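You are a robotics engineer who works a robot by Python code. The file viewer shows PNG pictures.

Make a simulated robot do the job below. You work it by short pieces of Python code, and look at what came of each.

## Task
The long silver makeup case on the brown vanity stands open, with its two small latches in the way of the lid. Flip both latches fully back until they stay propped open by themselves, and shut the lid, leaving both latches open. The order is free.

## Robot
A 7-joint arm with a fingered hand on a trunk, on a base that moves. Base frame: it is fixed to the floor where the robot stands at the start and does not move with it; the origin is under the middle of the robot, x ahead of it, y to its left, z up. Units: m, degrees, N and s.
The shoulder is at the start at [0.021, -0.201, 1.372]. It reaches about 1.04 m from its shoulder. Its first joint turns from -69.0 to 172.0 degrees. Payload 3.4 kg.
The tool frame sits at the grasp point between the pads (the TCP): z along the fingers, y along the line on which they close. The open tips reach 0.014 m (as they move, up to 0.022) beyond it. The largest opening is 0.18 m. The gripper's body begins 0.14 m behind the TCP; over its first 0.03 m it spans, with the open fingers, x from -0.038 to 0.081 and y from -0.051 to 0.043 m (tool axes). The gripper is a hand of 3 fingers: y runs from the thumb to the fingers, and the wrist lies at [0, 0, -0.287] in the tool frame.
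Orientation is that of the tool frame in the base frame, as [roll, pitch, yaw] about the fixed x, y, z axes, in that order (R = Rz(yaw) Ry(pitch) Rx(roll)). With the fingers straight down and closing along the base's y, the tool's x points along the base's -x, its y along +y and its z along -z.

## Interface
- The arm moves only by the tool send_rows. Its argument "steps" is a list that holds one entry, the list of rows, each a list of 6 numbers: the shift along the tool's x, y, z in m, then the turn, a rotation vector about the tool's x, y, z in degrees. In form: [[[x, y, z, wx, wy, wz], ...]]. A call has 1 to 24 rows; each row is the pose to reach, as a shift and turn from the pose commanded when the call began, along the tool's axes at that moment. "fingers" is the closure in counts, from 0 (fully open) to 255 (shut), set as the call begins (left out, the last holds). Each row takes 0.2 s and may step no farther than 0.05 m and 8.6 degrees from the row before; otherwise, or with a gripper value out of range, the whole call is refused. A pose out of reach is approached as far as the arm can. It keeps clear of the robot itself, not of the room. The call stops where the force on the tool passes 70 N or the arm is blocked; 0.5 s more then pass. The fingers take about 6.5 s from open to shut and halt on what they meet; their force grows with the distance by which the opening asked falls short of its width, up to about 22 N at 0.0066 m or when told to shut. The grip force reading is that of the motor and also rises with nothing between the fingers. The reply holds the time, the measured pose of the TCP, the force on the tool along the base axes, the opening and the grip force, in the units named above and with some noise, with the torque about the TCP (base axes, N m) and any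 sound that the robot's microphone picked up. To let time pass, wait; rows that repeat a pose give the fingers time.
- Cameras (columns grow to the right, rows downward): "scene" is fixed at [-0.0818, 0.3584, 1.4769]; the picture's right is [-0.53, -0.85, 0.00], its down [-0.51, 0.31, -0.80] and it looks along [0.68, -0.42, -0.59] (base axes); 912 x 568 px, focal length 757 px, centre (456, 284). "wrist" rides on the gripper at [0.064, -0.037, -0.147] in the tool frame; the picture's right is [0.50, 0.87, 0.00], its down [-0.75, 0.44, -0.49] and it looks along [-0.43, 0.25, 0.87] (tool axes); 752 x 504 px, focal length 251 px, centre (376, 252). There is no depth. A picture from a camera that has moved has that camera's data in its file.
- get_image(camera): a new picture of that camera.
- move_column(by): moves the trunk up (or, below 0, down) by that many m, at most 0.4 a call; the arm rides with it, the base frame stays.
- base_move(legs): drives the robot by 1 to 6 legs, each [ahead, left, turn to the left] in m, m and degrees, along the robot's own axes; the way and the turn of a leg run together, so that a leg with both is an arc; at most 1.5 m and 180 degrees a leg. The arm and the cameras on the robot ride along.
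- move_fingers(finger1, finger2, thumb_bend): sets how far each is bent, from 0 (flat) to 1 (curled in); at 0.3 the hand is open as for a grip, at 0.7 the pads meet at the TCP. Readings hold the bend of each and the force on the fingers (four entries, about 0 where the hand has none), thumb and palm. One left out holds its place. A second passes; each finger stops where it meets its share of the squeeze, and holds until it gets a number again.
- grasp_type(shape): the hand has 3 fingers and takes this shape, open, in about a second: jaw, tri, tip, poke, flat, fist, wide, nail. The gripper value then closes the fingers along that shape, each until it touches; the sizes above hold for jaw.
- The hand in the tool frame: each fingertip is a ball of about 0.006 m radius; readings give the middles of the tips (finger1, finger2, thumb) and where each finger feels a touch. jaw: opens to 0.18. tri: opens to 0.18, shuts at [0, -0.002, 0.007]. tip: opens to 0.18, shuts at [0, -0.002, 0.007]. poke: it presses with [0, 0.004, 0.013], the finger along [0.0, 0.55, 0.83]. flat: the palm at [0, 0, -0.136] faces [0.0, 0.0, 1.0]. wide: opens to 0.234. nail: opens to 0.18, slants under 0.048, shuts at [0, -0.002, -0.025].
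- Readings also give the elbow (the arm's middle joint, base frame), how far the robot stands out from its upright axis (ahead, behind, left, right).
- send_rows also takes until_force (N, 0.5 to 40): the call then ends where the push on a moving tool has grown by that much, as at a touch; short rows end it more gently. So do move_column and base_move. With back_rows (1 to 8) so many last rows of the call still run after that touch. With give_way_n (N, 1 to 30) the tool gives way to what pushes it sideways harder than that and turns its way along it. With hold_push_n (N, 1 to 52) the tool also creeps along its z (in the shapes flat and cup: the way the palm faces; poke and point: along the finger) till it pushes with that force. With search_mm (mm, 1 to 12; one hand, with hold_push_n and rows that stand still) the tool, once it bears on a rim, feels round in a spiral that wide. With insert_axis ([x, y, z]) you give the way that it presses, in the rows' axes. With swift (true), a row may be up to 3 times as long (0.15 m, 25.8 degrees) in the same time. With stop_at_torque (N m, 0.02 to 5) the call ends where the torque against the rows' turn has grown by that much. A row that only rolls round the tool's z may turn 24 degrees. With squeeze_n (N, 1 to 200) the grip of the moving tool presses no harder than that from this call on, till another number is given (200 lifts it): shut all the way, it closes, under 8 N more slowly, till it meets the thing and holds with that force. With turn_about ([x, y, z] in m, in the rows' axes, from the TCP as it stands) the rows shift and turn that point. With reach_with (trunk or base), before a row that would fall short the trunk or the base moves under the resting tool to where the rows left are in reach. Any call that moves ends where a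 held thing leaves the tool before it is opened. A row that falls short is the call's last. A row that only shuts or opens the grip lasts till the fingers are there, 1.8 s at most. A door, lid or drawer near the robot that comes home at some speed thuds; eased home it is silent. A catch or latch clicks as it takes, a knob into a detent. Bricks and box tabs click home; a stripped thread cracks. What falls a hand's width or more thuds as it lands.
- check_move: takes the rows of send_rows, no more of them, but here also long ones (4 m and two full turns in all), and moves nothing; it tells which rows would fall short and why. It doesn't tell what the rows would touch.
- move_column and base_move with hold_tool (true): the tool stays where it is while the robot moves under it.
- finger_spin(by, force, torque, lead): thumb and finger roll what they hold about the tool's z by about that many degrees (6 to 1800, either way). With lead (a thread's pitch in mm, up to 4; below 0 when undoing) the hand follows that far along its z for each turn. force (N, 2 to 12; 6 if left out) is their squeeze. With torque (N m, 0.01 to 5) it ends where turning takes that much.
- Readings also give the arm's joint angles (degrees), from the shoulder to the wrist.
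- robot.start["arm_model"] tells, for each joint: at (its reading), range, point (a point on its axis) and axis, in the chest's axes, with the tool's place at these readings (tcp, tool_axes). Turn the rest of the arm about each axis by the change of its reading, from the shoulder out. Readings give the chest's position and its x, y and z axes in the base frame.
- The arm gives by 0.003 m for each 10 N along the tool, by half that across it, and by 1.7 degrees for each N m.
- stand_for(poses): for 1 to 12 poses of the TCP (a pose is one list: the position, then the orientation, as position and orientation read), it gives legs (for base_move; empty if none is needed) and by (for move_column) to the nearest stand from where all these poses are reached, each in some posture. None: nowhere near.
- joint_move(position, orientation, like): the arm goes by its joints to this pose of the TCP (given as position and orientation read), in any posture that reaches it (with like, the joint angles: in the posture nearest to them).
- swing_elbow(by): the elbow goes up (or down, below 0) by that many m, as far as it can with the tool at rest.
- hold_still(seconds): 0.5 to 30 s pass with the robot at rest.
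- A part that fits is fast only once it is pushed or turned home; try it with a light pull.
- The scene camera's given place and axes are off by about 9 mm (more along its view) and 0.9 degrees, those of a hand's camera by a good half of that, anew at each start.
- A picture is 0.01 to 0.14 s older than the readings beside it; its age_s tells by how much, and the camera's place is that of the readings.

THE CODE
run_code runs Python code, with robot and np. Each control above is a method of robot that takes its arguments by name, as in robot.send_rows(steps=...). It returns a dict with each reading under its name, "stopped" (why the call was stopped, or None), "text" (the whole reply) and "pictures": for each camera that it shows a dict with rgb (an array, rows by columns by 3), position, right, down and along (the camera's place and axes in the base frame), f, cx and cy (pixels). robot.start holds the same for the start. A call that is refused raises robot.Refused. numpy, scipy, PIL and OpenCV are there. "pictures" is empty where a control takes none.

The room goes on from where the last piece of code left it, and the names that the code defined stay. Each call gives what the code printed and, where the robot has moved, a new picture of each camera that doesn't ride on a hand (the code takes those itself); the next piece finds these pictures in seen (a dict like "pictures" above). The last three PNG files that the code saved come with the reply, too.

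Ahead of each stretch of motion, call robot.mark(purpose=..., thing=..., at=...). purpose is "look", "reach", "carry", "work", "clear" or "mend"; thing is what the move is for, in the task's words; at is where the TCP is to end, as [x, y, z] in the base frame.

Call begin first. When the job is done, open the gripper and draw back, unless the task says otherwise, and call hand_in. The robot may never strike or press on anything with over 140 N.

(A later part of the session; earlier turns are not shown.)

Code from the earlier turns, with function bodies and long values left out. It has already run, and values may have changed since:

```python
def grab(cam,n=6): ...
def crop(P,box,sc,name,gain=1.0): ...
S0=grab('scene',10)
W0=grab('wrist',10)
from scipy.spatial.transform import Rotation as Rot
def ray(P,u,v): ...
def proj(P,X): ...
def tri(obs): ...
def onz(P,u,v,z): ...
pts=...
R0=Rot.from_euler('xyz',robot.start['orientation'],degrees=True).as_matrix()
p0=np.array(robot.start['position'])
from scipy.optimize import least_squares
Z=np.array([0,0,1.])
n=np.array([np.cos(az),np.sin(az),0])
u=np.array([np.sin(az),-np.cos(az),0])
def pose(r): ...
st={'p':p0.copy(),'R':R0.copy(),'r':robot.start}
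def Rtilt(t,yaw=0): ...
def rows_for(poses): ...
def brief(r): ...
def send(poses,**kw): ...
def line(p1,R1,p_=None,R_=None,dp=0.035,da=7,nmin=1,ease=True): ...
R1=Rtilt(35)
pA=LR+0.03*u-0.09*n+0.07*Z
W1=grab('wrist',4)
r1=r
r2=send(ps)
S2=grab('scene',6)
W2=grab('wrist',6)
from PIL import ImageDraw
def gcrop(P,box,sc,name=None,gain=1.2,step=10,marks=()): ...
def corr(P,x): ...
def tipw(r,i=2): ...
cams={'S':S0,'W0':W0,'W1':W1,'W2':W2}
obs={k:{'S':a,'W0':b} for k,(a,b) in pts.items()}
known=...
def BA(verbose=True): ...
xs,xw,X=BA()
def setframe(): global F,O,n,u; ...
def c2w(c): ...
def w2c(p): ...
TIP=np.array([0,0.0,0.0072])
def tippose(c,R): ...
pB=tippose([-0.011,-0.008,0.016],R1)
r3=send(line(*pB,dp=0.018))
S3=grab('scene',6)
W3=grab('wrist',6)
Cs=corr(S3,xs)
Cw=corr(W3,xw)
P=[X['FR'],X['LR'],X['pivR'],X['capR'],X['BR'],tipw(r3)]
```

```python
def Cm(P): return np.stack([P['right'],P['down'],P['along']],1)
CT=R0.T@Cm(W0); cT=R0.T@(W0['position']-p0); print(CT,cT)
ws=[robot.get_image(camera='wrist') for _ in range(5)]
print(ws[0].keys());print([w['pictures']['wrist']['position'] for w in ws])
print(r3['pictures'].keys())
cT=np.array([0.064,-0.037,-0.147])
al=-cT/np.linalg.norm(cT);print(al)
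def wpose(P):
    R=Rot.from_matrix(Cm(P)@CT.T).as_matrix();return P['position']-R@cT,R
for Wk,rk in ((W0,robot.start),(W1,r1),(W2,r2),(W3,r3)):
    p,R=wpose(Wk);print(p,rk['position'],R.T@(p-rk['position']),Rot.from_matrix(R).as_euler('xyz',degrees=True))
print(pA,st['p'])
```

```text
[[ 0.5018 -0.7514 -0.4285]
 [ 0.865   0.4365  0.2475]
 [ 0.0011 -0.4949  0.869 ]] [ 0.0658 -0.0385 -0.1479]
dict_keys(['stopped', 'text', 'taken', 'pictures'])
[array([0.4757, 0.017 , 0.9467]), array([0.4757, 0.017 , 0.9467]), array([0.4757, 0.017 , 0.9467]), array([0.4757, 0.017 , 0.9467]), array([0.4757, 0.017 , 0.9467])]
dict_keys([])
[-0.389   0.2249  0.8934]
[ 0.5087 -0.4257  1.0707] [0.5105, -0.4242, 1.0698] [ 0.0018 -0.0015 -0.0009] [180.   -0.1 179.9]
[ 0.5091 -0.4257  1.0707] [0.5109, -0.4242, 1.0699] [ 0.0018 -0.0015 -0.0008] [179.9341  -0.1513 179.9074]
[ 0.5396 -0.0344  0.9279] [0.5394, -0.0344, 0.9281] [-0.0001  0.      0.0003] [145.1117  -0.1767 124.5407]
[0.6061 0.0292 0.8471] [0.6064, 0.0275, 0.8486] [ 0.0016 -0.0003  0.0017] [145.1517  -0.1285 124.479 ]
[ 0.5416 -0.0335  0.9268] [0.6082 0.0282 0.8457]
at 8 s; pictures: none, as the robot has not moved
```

```python
cams['W3']=W3
obs['LR']['W3']=(398.3,210);obs['pivR']['W3']=(369.8,184);obs['capR']['W3']=(341.8,192)
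known+= [('S',tipw(r3),(400,321.5))]
def BA(verbose=True):
    keys=[k for k in obs if len(obs[k])>1]; wc=[c for c in cams if c!='S']; m=12+3*len(wc)
    X0=[tri([(cams[c],uv) for c,uv in obs[k].items()])[0] for k in keys]
    def cc(x):
        C={c:corr(P,x[:6] if c=='S' else x[6:12]) for c,P in cams.items()}
        for i,c in enumerate(wc): C[c]['position']=C[c]['position']+x[12+3*i:15+3*i]
        return C
    def f(x):
        C=cc(x);res=[x[:3]/np.array([.006,.006,.012]),x[3:6]/0.6,x[6:9]/0.004,x[9:12]/0.4,x[12:m]/0.0012]
        for i,k in enumerate(keys):
            for c,uv in obs[k].items(): res.append((proj(C[c],x[m+3*i:m+3+3*i])-uv)/0.6)
        for c,X,uv in known: res.append((proj(C[c],X)-uv)/(1.0 if c=='S' else 2.0))
        return np.concatenate(res)
    s=least_squares(f,np.concatenate([np.zeros(m),np.ravel(X0)]),x_scale='jac')
    x=s.x;C=cc(x);X={k:x[m+3*i:m+3+3*i] for i,k in enumerate(keys)}
    print(x[:6],x[6:12],x[12:m])
    if verbose:
        for k in keys: print(k,X[k],{c:np.round(proj(C[c],X[k])-uv,1).tolist() for c,uv in obs[k].items()})
        for c,Xk,uv in known: print(c,np.round(proj(C[c],Xk)-uv,1))
    return x[:6],x[6:12],X,C
known+=[('W3',tipw(r3),(373.5,234.5))]
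xs,xw,X,C=BA()
setframe()
for k in X: print(k,w2c(X[k])*1000)
t,e=tri([(C['S'],(400,321.5)),(C['W3'],(373.5,234.5))]);print('tip',w2c(t)*1000,e,w2c(tipw(r3))*1000)
def onplane(P,uv,ax,val):
    o,d=ray(P,*uv);oc=w2c(o);dc=F.T@d;return oc+dc*(val-oc[ax])/dc[ax]
nf=w2c(X['pivR'])[1]
for nm,uv in dict(hooktip_low=(388,215),hooktip_top=(391,218),back_top=(401,200.5),stem_in=(375.5,184),stem_out=(374,174.5),disk_r=(367,193)).items(): print(nm,onplane(C['W3'],uv,1,nf)*1000)
print('rim edge',onplane(C['W3'],(372.5,221),2,0)*1000,onplane(C['W3'],(404,171),2,0)*1000)
print('top face',[onplane(C['W3'],q,2,w2c(X['LR'])[2])*1000 for q in [(401,200.5),(405.3,202),(391,218),(394.5,219.3)]])
```

```text
[ 0.002  -0.0005  0.0035 -0.5555 -0.6899  0.1503] [ 0.0012  0.002   0.0081  0.7304  0.0214 -0.2571] [-0.0004  0.0003 -0.0008  0.      0.     -0.     -0.      0.      0.0004
  0.0004 -0.0007 -0.0002]
FR [0.6247 0.0259 0.8244] {'S': [-0.1, 0.0], 'W0': [0.2, 0.6], 'W2': [-0.4, -0.1]}
FL [0.4297 0.3055 0.8254] {'S': [0.1, 0.1], 'W0': [-0.0, 0.2]}
LL [0.4566 0.2596 0.844 ] {'S': [0.1, 0.1], 'W0': [-0.0, 0.2]}
LR [0.6015 0.0505 0.8432] {'S': [-0.1, 0.2], 'W0': [0.1, 0.3], 'W2': [0.5, 0.1], 'W3': [-0.4, 0.0]}
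BL [0.5401 0.383  0.83  ] {'S': [-0.5, -0.7], 'W0': [0.3, -1.6]}
BR [0.7373 0.1062 0.8257] {'S': [-0.0, 0.3], 'W0': [0.0, -0.4], 'W2': [0.3, 0.5]}
lidL [0.563  0.3966 0.9581] {'S': [-0.0, -0.0], 'W0': [0.0, -0.0]}
pivL [0.4562 0.2585 0.8088] {'S': [0.2, 0.2], 'W0': [-0.1, 0.5]}
pivR [0.6012 0.0491 0.8093] {'S': [0.3, 0.4], 'W0': [-0.0, -0.0], 'W2': [0.2, 0.2], 'W3': [0.1, 0.0]}
knob1 [ 0.6504 -0.1121  0.6831] {'S': [0.2, 0.1], 'W2': [0.2, 0.1]}
knob2 [ 0.9178 -0.593   0.684 ] {'S': [-0.1, -0.1], 'W0': [0.0, -0.1]}
card1 [ 0.7328 -0.1624  0.7638] {'S': [-0.0, -0.2], 'W0': [-0.0, 0.4], 'W2': [-0.3, -0.4]}
card2 [ 0.7764 -0.2407  0.7662] {'S': [0.3, 0.1], 'W0': [-0.1, 1.0], 'W2': [-0.3, -0.4]}
card3 [ 0.829  -0.2119  0.7664] {'S': [-0.6, -0.3], 'W0': [0.2, -0.5], 'W2': [-0.5, 0.2]}
card4 [ 0.7821 -0.1312  0.7687] {'S': [0.2, -0.0], 'W0': [-0.1, -0.2], 'W2': [0.3, -0.0]}
bow [ 0.9539 -0.2312  0.8027] {'S': [0.1, -0.1], 'W0': [-0.0, -0.3], 'W2': [0.3, 0.0]}
capR [0.6199 0.0327 0.7765] {'S': [0.3, -0.1], 'W2': [0.1, 0.0], 'W0': [-0.2, -0.3], 'W3': [0.2, -0.1]}
lidR [0.7572 0.1183 0.9597] {'S': [0.0, -0.2], 'W2': [-0.0, -0.2]}
S [-0.5 -0.8]
S [0.6 0.6]
S [-0.2  0.1]
S [-0.9 -0.3]
S [-0.9  0.2]
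S [0.6 0.2]
S [1.2 0.4]
W2 [ 0.4 -1.5]
W2 [ 0.1 -0.9]
W2 [-1.7  1.7]
W0 [ 0.  -1.4]
S [-0.5 -0.4]
W3 [0.8 1.2]
FR [0. 0. 0.]
FL [-340.8935   -0.        1.0366]
LL [-287.8835   -4.1681   19.6113]
LR [-33.4139  -4.9589  18.8476]
BL [-341.3611  134.8832    5.6229]
BR [ -1.4601 138.3766   1.2814]
lidL [-339.367   161.4439  133.7338]
pivL [-287.1583   -5.142   -15.6108]
pivR [-32.4816  -5.9434 -15.0286]
knob1 [ 127.9234  -57.7789 -141.3091]
knob2 [ 675.3489 -113.4451 -140.3531]
card1 [216.2885 -19.0007 -60.5887]
card2 [305.4472 -27.9633 -58.2135]
card3 [311.984   31.6391 -58.0102]
card4 [218.9138  39.2741 -55.7195]
bow [399.1999 123.0039 -21.7133]
capR [ -8.3165  -0.0129 -47.8562]
lidR [ -0.0246 161.5956 135.3696]
tip [-12.4848 -11.1204  18.2821] [array([0. , 0.1]), array([0.1, 0.2])] [-11.841  -10.0115  18.2616]
hooktip_low [-26.7513  -5.9434  14.9864]
hooktip_top [-26.8654  -5.9434  18.5053]
back_top [-39.3752  -5.9434  17.6325]
stem_in [-35.3546  -5.9434  -9.9953]
stem_out [-39.3742  -5.9434 -16.1831]
disk_r [-26.368   -5.9434 -13.0485]
rim edge [-12.5845   0.0797  -0.    ] [-52.769    0.8644   0.    ]
top face [array([-39.772 ,  -7.3141,  18.8476]), array([-39.7739,  -3.2144,  18.8476]), array([-27.0206,  -6.3329,  18.8476]), array([-26.7661,  -2.8139,  18.8476])]
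at 8 s; pictures: none, as the robot has not moved
```

```python
def arc(pu,phi,r,nn,pz=-0.015): 
    a=np.radians(phi);return np.array([pu-r*np.sin(a),nn,pz+r*np.cos(a)])
puR=-0.0325
ps=[tippose([-0.015,-0.0065,0.0135],R1)]+[tippose(arc(puR,ph,0.0305,-0.006),R1) for ph in np.linspace(-24,32,8)]
robot.mark(purpose='work',thing='right latch of the makeup case',at=[float(x) for x in ps[-1][0]])
r4=send(ps,until_force=4)
def look(r,wbox=(310,170,440,280),sbox=(340,300,440,390)):
    global Sx,Wx,Cs,Cw
    print('tip',w2c(tipw(r))*1000,'cmd',w2c(st['p']+st['R']@TIP)*1000,'F',F.T@np.array(r['force']))
    Sx=grab('scene',6);Wx=grab('wrist',6);Cs=corr(Sx,xs);Cw=corr(Wx,xw)
    P=[X[k] for k in ('FR','LR','pivR','capR','BR','FL','LL','pivL')]+[tipw(r)]
    gcrop(Wx,wbox,int(1400/(wbox[2]-wbox[0])),'a.png',marks=[proj(Cw,p) for p in P])
    gcrop(Sx,sbox,int(1300/(sbox[2]-sbox[0])),'b.png',1.5,marks=[proj(Cs,p) for p in P])
    return Sx,Wx
S4,W4=look(r4)
```

```text
{'stopped': None, 'time': 10.1, 'position': [0.5855, 0.0597, 0.8446], 'orientation': [145.1, 0.1, 124.6], 'force': [-0.4, -0.4, 0.7], 'torque': [0.03, 0.02, 0.01], 'grip_width': 0.0001, 'finger forces': [0.1, 0.0, 0.1, 0.0, 0.6, 0.1], 'fingertips': [[0.0141, 0.008, -0.0461], [-0.0144, 0.0067, -0.0456], [0.0001, -0.0001, 0.0072]], 'joint angles': [32.4, 22.3, -67.8, 100.1, 18.4, -63.1, 35.3], 'elbow': [0.2289, -0.3199, 1.0665]}
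  >> touch: [-, -, [0.0039, -0.0026, 0.0119]]
tip [-50.2081  -8.74    14.2616] cmd [-50.1078  -8.6585  14.319 ] F [ 0.0994 -0.5569  0.7   ]
at 10 s; pictures: scene, a.png, b.png
```

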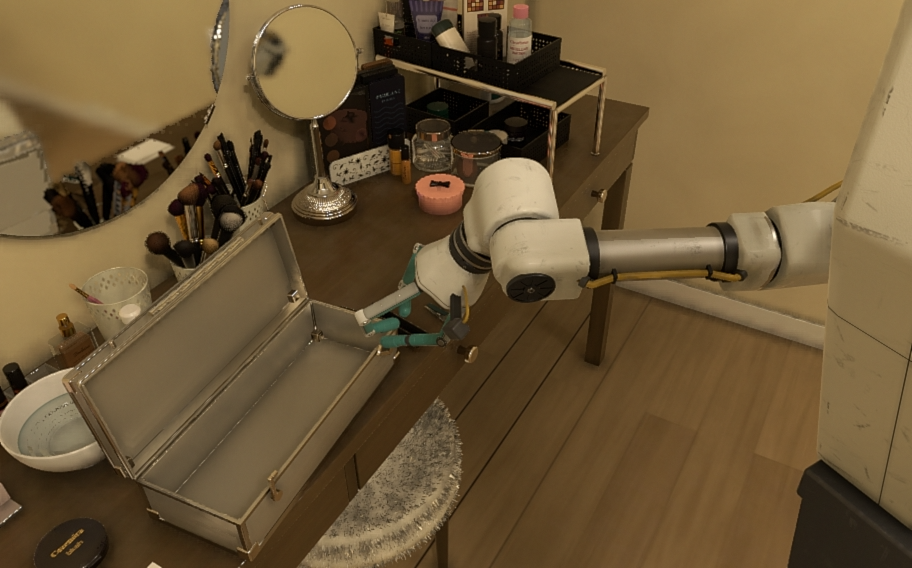

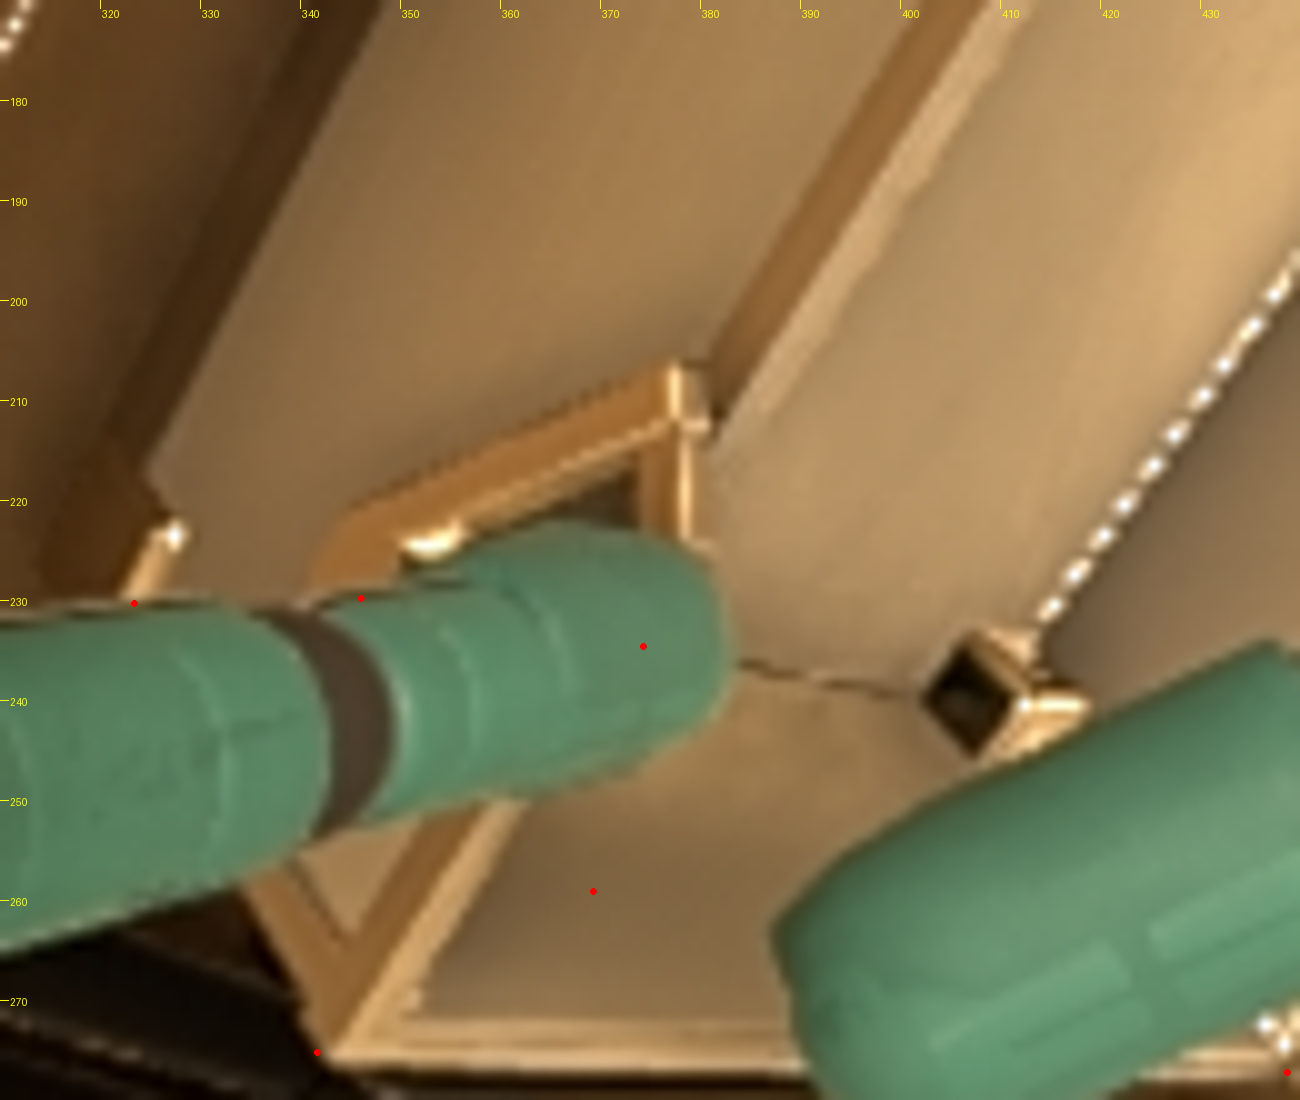

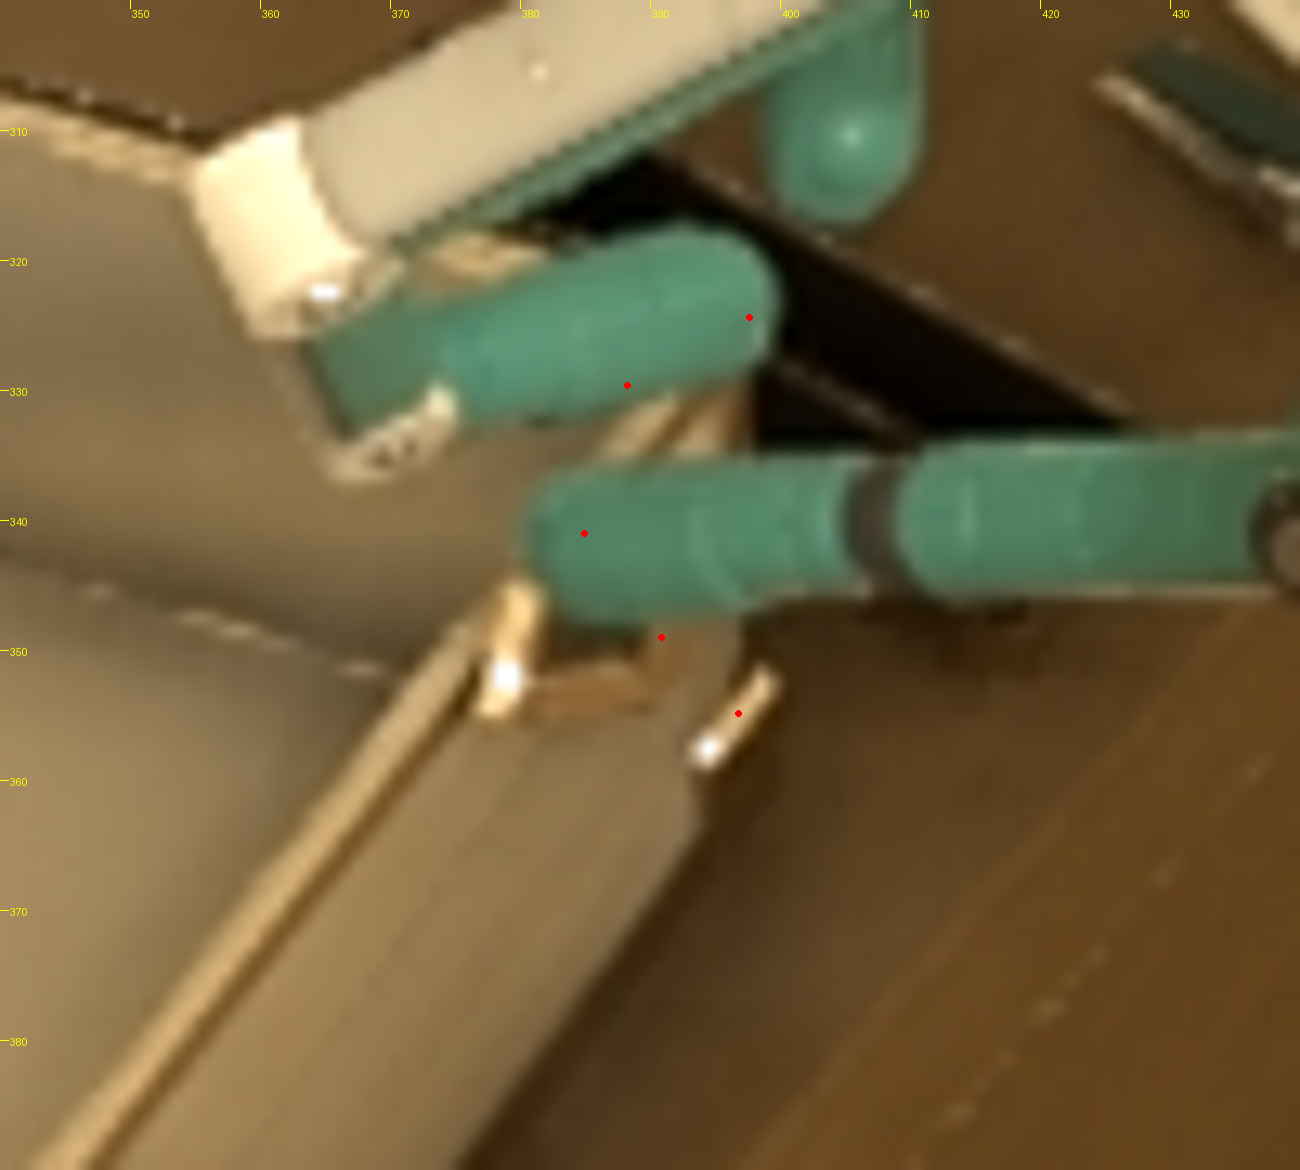

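```python
def hookang(P,uv,pu):
    c=onplane(P,uv,1,-0.006); return np.degrees(np.arctan2(-(c[0]-pu),c[2]+0.015))-11.7,np.hypot(c[0]-pu,c[2]+0.015)
print(hookang(Cw,(377,206.5),puR))
def sync(): st['p'],st['R']=pose(st['r'])
ps=[tippose(arc(puR,ph,rr,-0.0088),R1) for ph,rr in zip(np.linspace(36,71,8),np.linspace(0.0335,0.032,8))]
robot.mark(purpose='work',thing='right latch of the makeup case',at=[float(x) for x in ps[-1][0]])
r5=send(ps,until_force=2.5)
S5,W5=look(r5,wbox=(300,185,430,295))
```

```text
(np.float64(52.06572970224663), np.float64(0.034557810242991316))
{'stopped': "stopped in row 5: the force on the tool changed by as much as was asked; the commanded pose now lies on the row's line, as far along as the tool got", 'time': 11.6, 'position': [0.5835, 0.0647, 0.8354], 'orientation': [145.1, 0.0, 124.6], 'force': [0.3, -1.1, 0.7], 'torque': [0.0, 0.02, 0.01], 'grip_width': 0.0001, 'finger forces': [0.0, 0.1, 0.1, 0.0, 1.5, 0.1], 'fingertips': [[0.0141, 0.008, -0.0461], [-0.0144, 0.0067, -0.0456], [-0.0003, 0.0003, 0.0075]], 'joint angles': [31.7, 21.6, -68.1, 99.3, 17.4, -62.7, 35.6], 'elbow': [0.2218, -0.3151, 1.0632]}
  >> touch: [-, -, [0.004, -0.0018, 0.0128]]
  >> stopped in row 5: the force on the tool changed by as much as was asked; the commanded pose now lies on the row's line, as far along as the tool got
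tip [-55.0614  -7.0233   5.0446] cmd [-55.3635  -7.4395   5.119 ] F [ 1.0739 -0.383   0.7   ]
at 12 s; pictures: scene, a.png, b.png
```

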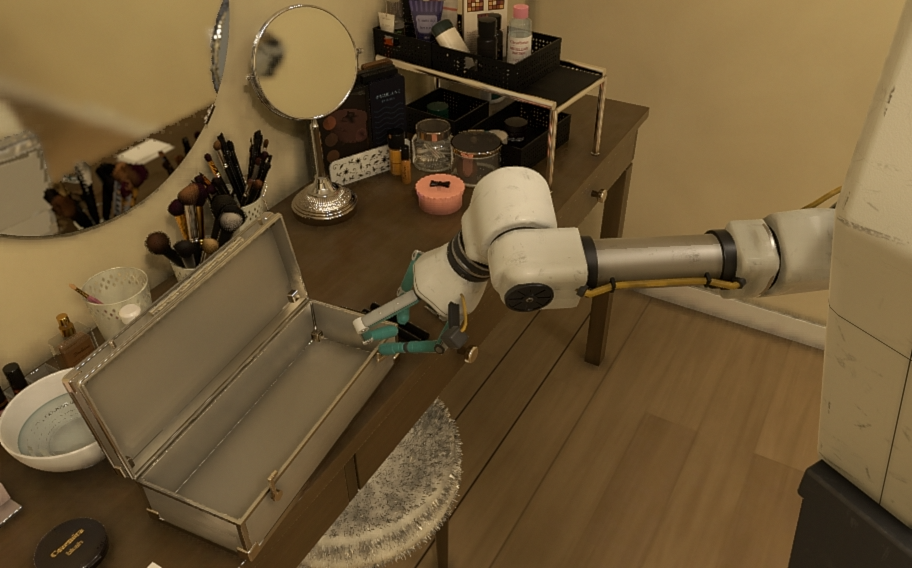

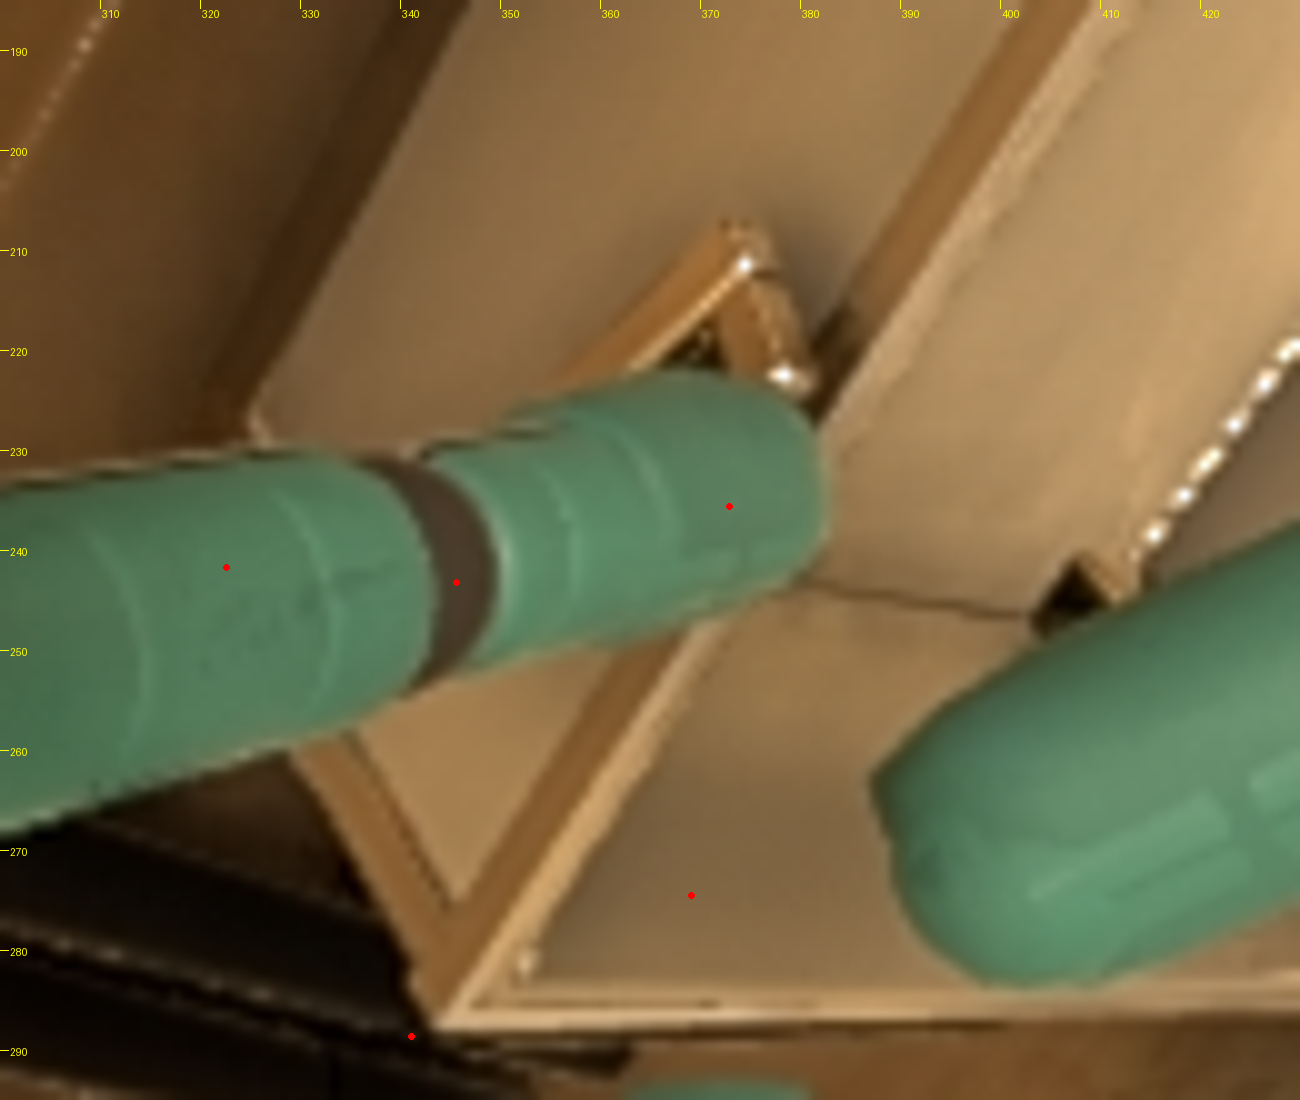

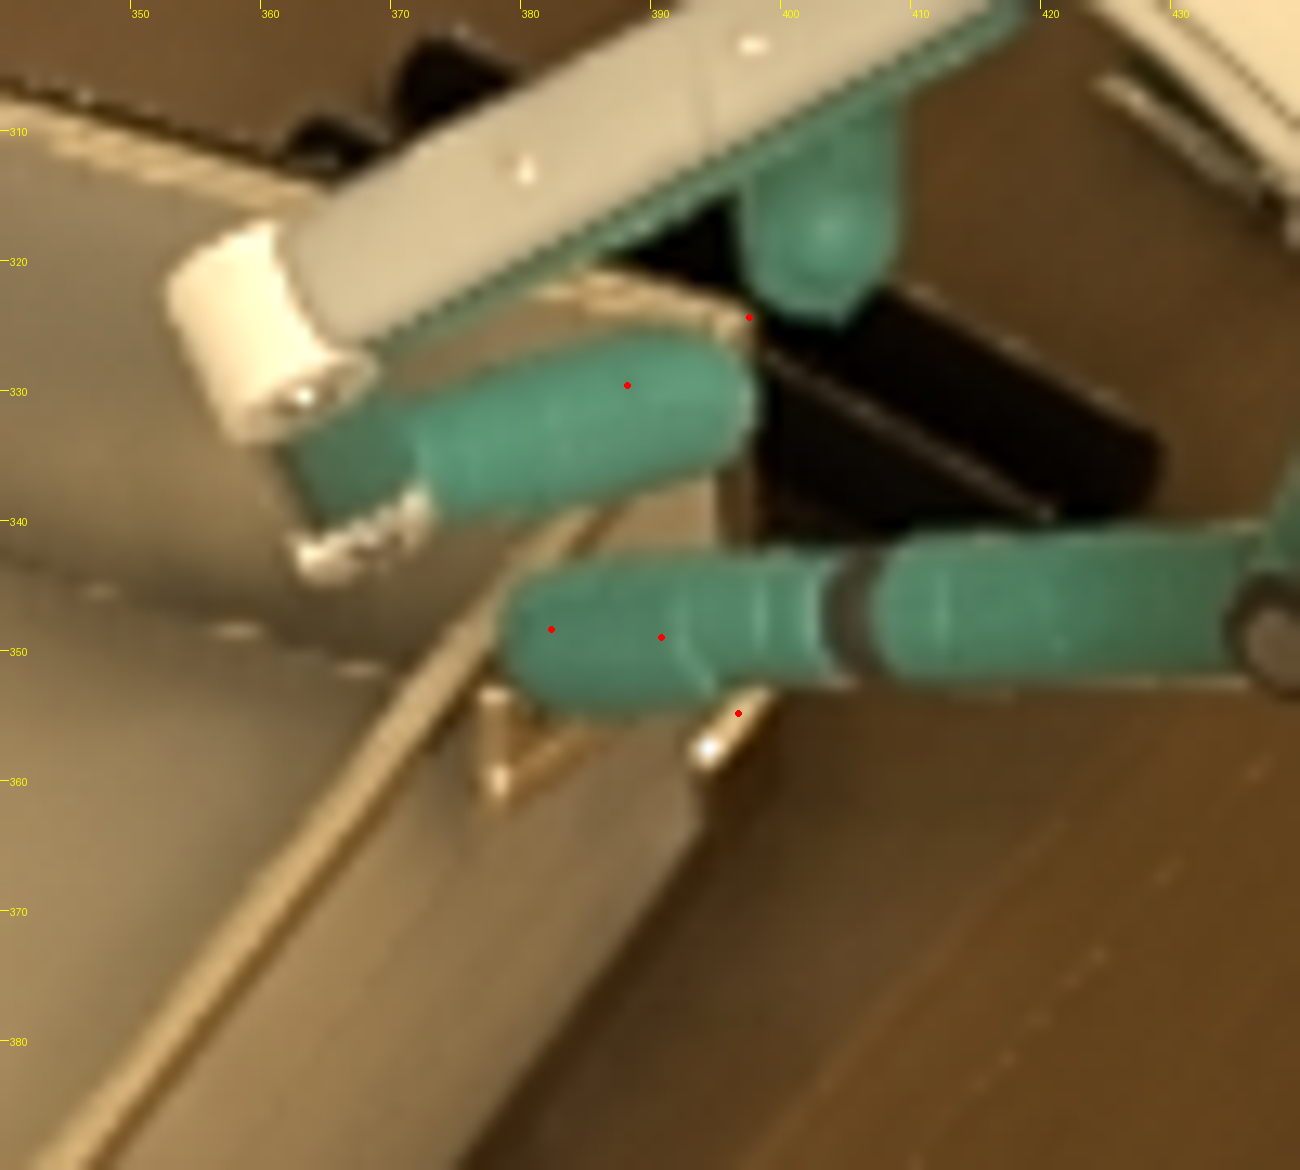

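```python
print(hookang(Cw,(372,206.7),puR),hookang(Cs,(379,362.5),puR))
ps=[tippose(arc(puR,ph,0.0315,-0.0083),R1) for ph in np.linspace(51,69,7)]
r6=send(ps,until_force=3.5)
S6,W6=look(r6,wbox=(300,185,430,295))
```

```text
(np.float64(71.22347465074094), np.float64(0.0355276577379979)) (np.float64(71.98755063838529), np.float64(0.03233975744335544))
{'stopped': "stopped in row 4: the force on the tool changed by as much as was asked; the commanded pose now lies on the row's line, as far along as the tool got", 'time': 13.0, 'position': [0.5811, 0.065, 0.8373], 'orientation': [144.5, -0.2, 124.3], 'force': [1.3, -2.6, -0.8], 'torque': [-0.04, -0.08, 0.0], 'grip_width': 0.0001, 'finger forces': [0.0, 0.0, 0.0, 0.1, 2.8, 0.1], 'fingertips': [[0.0141, 0.008, -0.0461], [-0.0144, 0.0067, -0.0456], [-0.0001, -0.0004, 0.0073]], 'joint angles': [31.3, 21.7, -67.9, 99.6, 16.8, -62.3, 35.9], 'elbow': [0.2214, -0.3142, 1.0616]}
  >> touch: [-, -, [0.0041, -0.002, 0.0128]]
  >> stopped in row 4: the force on the tool changed by as much as was asked; the commanded pose now lies on the row's line, as far along as the tool got
tip [-56.8843  -9.4436   6.7484] cmd [-56.9804  -9.175    7.0625] F [ 2.8763 -0.4206 -0.8   ]
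at 13 s; pictures: scene, a.png, b.png
```

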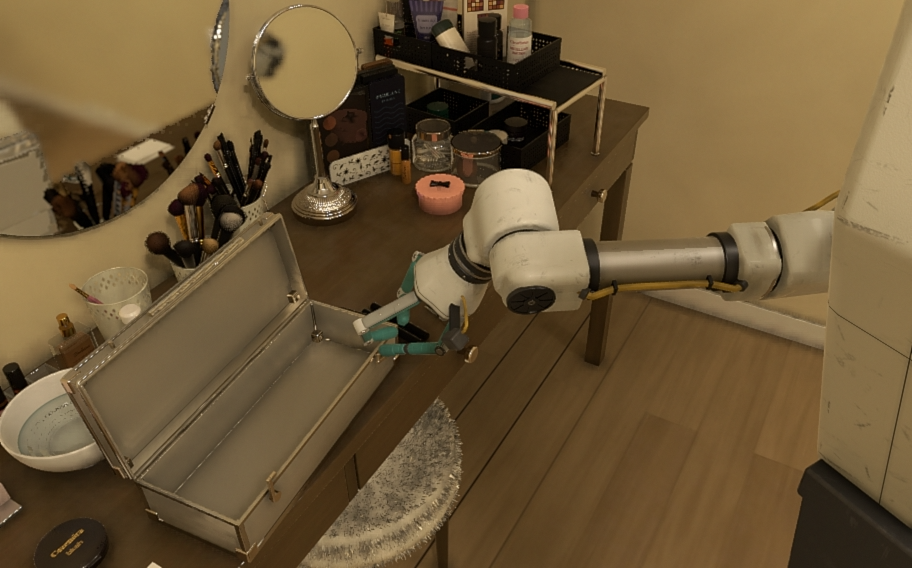

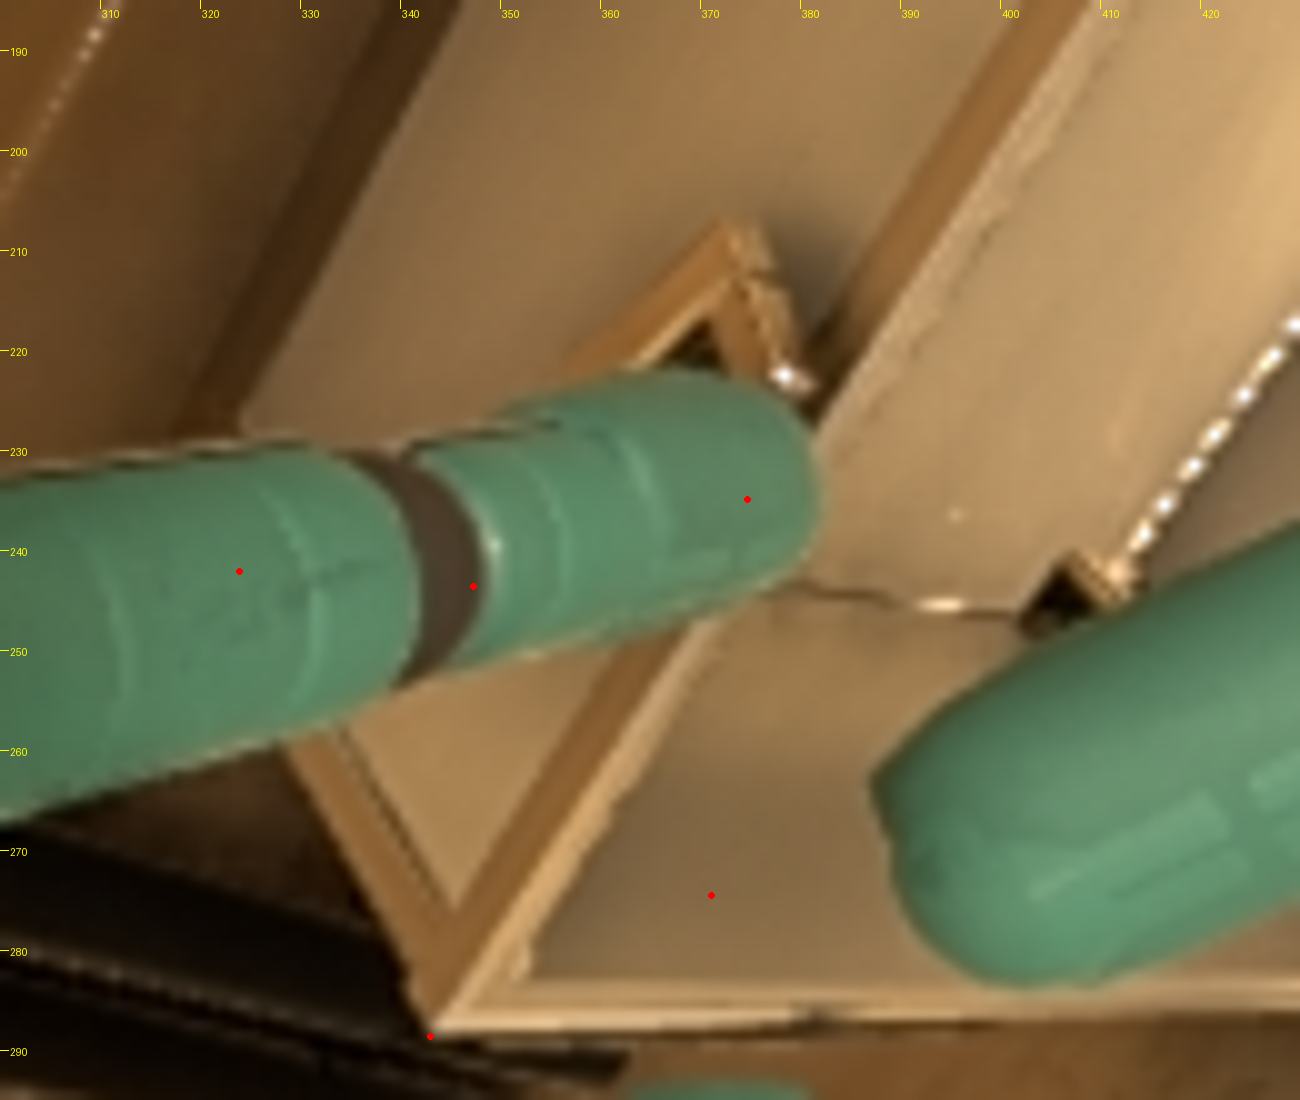

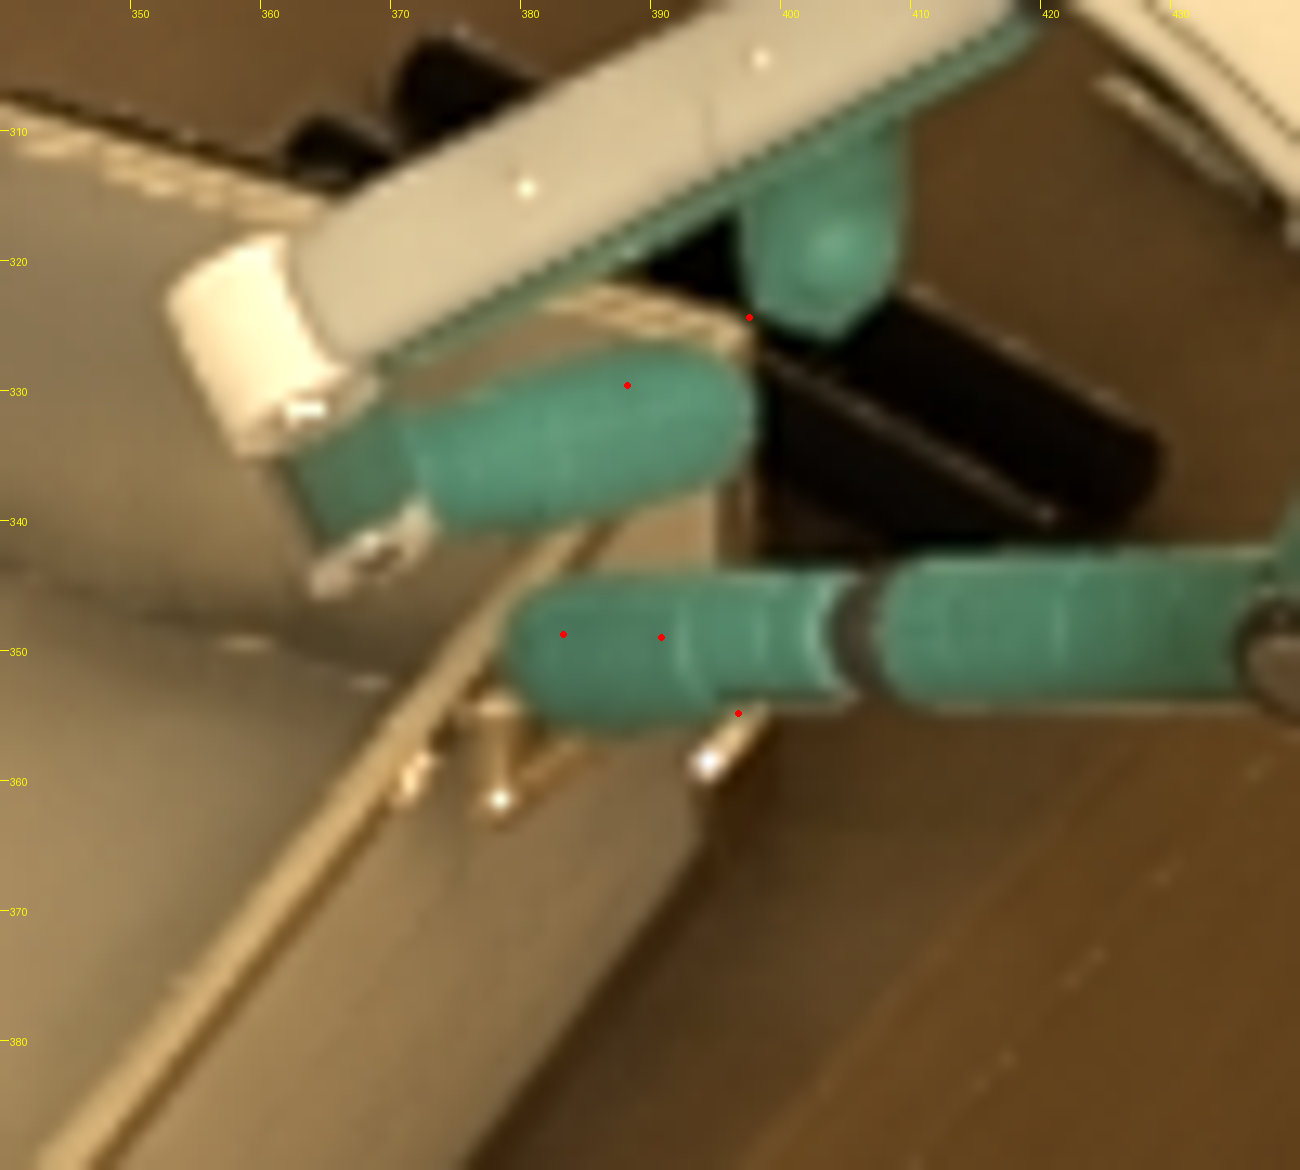

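```python
sync()
puL=-0.2875-0.0015
robot.mark(purpose='reach',thing='left latch of the makeup case',at=[float(x) for x in tippose([puL+0.02,-0.0085,0.016],R1)[0]])
ps=[tippose(c,R1) for c in ([-0.056,-0.011,0.012],[-0.060,-0.015,0.021],[-0.075,-0.019,0.027],[-0.097,-0.022,0.029],[-0.115,-0.022,0.029])]
r7=send(ps)
S7,W7=look(r7,wbox=(270,215,400,335),sbox=(300,300,440,420))
```

```text
{'stopped': None, 'time': 14.5, 'position': [0.5373, 0.1073, 0.859], 'orientation': [145.1, 0.0, 124.4], 'force': [-0.1, 0.4, 0.2], 'torque': [-0.01, 0.01, -0.03], 'grip_width': 0.0001, 'finger forces': [0.1, 0.0, 0.1, 0.0, 0.0, 0.0], 'fingertips': [[0.0141, 0.008, -0.0461], [-0.0144, 0.0067, -0.0456], [0.0003, 0.0006, 0.0076]], 'joint angles': [29.5, 18.3, -69.7, 105.2, 12.2, -70.2, 39.8], 'elbow': [0.2127, -0.2945, 1.0533]}
tip [-117.0109  -20.2504   28.7342] cmd [-115.  -22.   29.] F [-0.3853  0.1467  0.2   ]
at 15 s; pictures: scene, a.png, b.png
```

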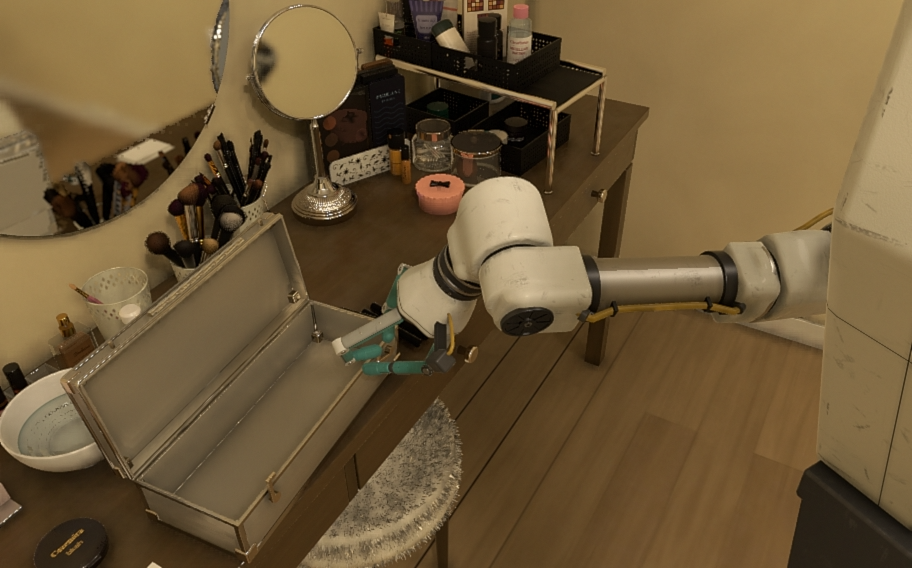

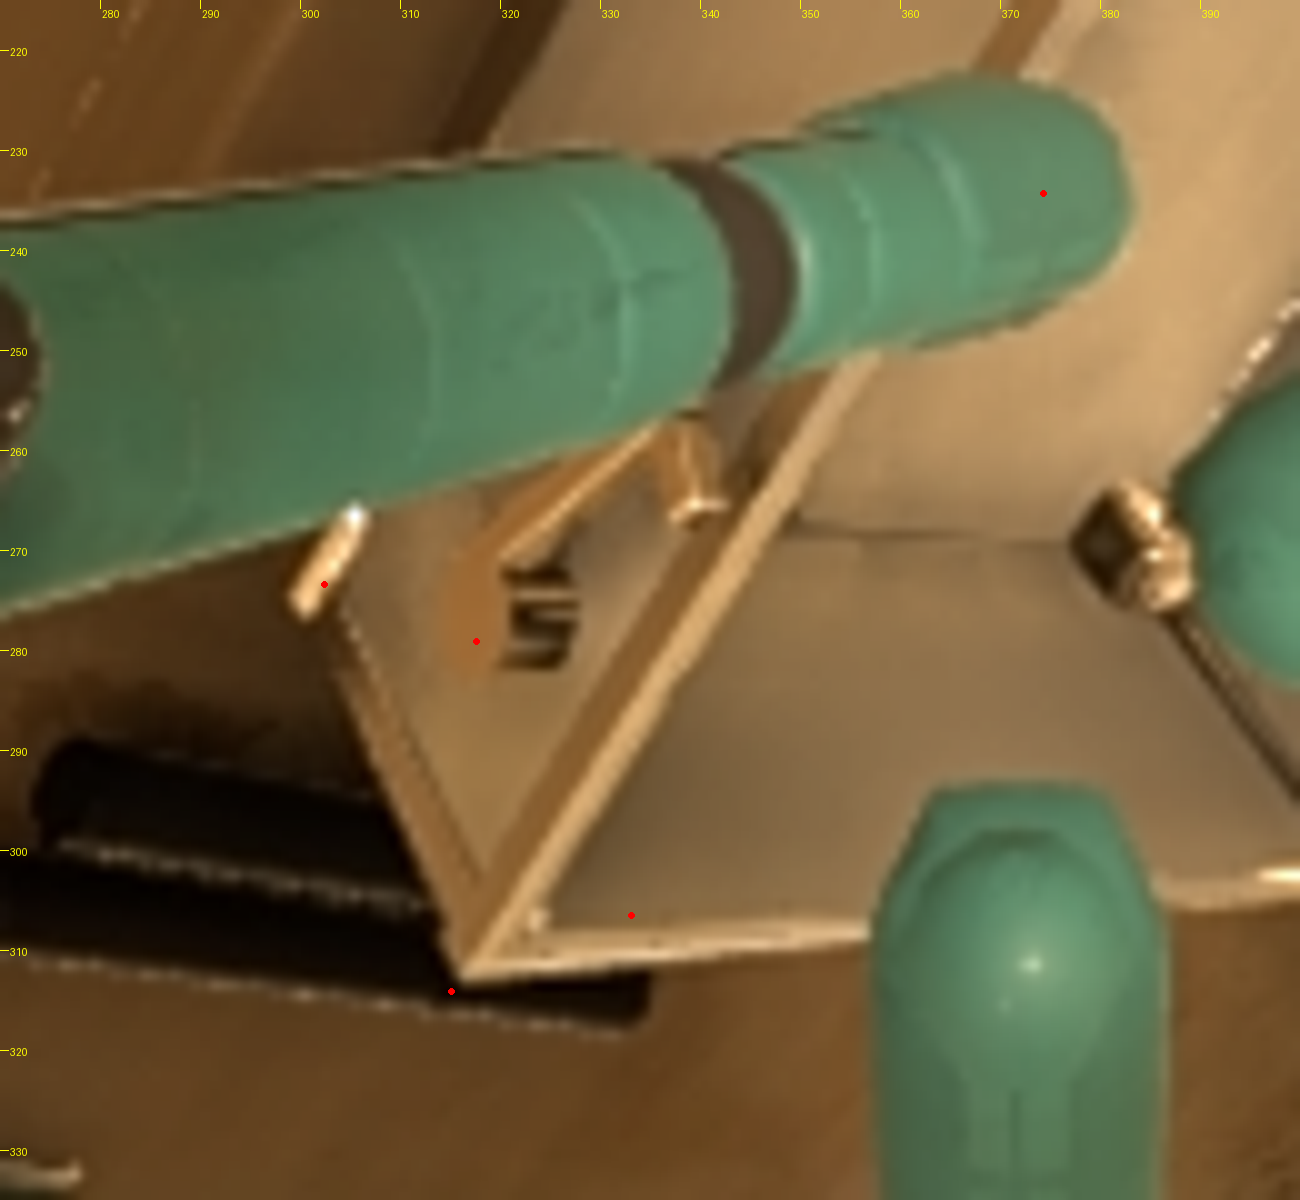

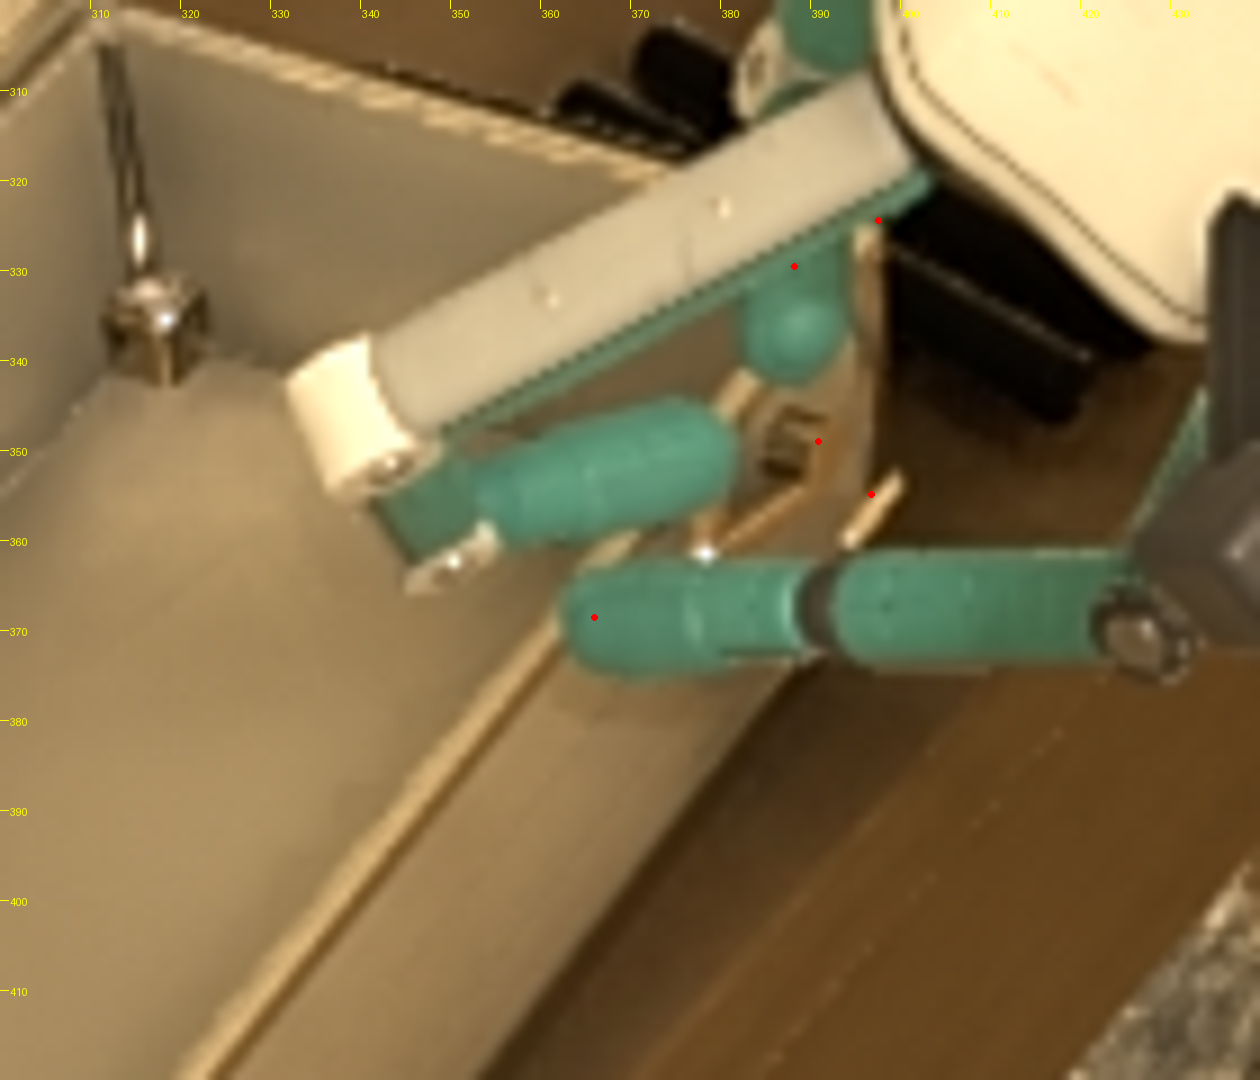

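```python
import cv2
def shift(A,B,c,h=14):
    g=lambda P:P['rgb'].mean(2).astype(np.float32)
    x,y=int(c[0]),int(c[1]);a=g(A)[y-h:y+h,x-h:x+h];b=g(B)
    M=np.array([[1,0,x-h],[0,1,y-h]],np.float32)
    cc,M=cv2.findTransformECC(a,b,M,cv2.MOTION_TRANSLATION,(3,100,1e-5),None,3)
    return M[:,2]-[x-h,y-h],cc
for k in ('LL','pivL','FL','BL','BR','lidL','lidR'):
    uv=np.array(obs[k]['S']);d,cc=shift(S0,S7,uv);z=w2c(X[k])[2]
    print(k,d,round(cc,2),(onplane(Cs,uv+d,2,z)-onplane(Cs,uv,2,z))*1000)
sync()
ps=[tippose(c,R1) for c in ([-0.135,-0.021,0.029],[-0.163,-0.020,0.028],[-0.193,-0.018,0.026],[-0.220,-0.015,0.023],[-0.242,-0.012,0.020],[-0.258,-0.009,0.017],[-0.266,-0.008,0.016])]
r8=send(ps)
S8,W8=look(r8,sbox=(235,420,335,520))
```

```text
LL [-1.6549  1.4033] 0.96 [-2.2037  0.5245  0.    ]
pivL [-1.8657  1.6859] 0.98 [-2.6228  0.5744  0.    ]
FL [-2.2152  1.4948] 0.99 [-2.3345  0.9713  0.    ]
BL [-1.4457  0.6153] 0.97 [-1.2403  0.8344  0.    ]
BR [0.502  0.8848] 0.95 [-1.4221 -1.7346  0.    ]
lidL [-1.4571  0.479 ] 0.97 [-1.0619  0.8016  0.    ]
lidR [0.4685 0.5079] 0.99 [-0.8108 -1.2779  0.    ]
{'stopped': None, 'time': 16.5, 'position': [0.4627, 0.2383, 0.8464], 'orientation': [145.2, 0.0, 124.8], 'force': [0.1, -0.1, 0.4], 'torque': [-0.01, 0.02, 0.01], 'grip_width': 0.0001, 'finger forces': [0.1, 0.1, 0.0, 0.0, 0.0, 0.0], 'fingertips': [[0.0141, 0.008, -0.0461], [-0.0144, 0.0067, -0.0456], [0.0003, 0.0006, 0.0076]], 'joint angles': [26.4, 3.1, -78.2, 96.8, 1.2, -74.5, 47.8], 'elbow': [0.1983, -0.1907, 1.0277]}
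tip [-267.1704   -6.5356   16.1258] cmd [-266.   -8.   16.] F [0.1392 0.0248 0.4   ]
at 16 s; pictures: scene, a.png, b.png
```

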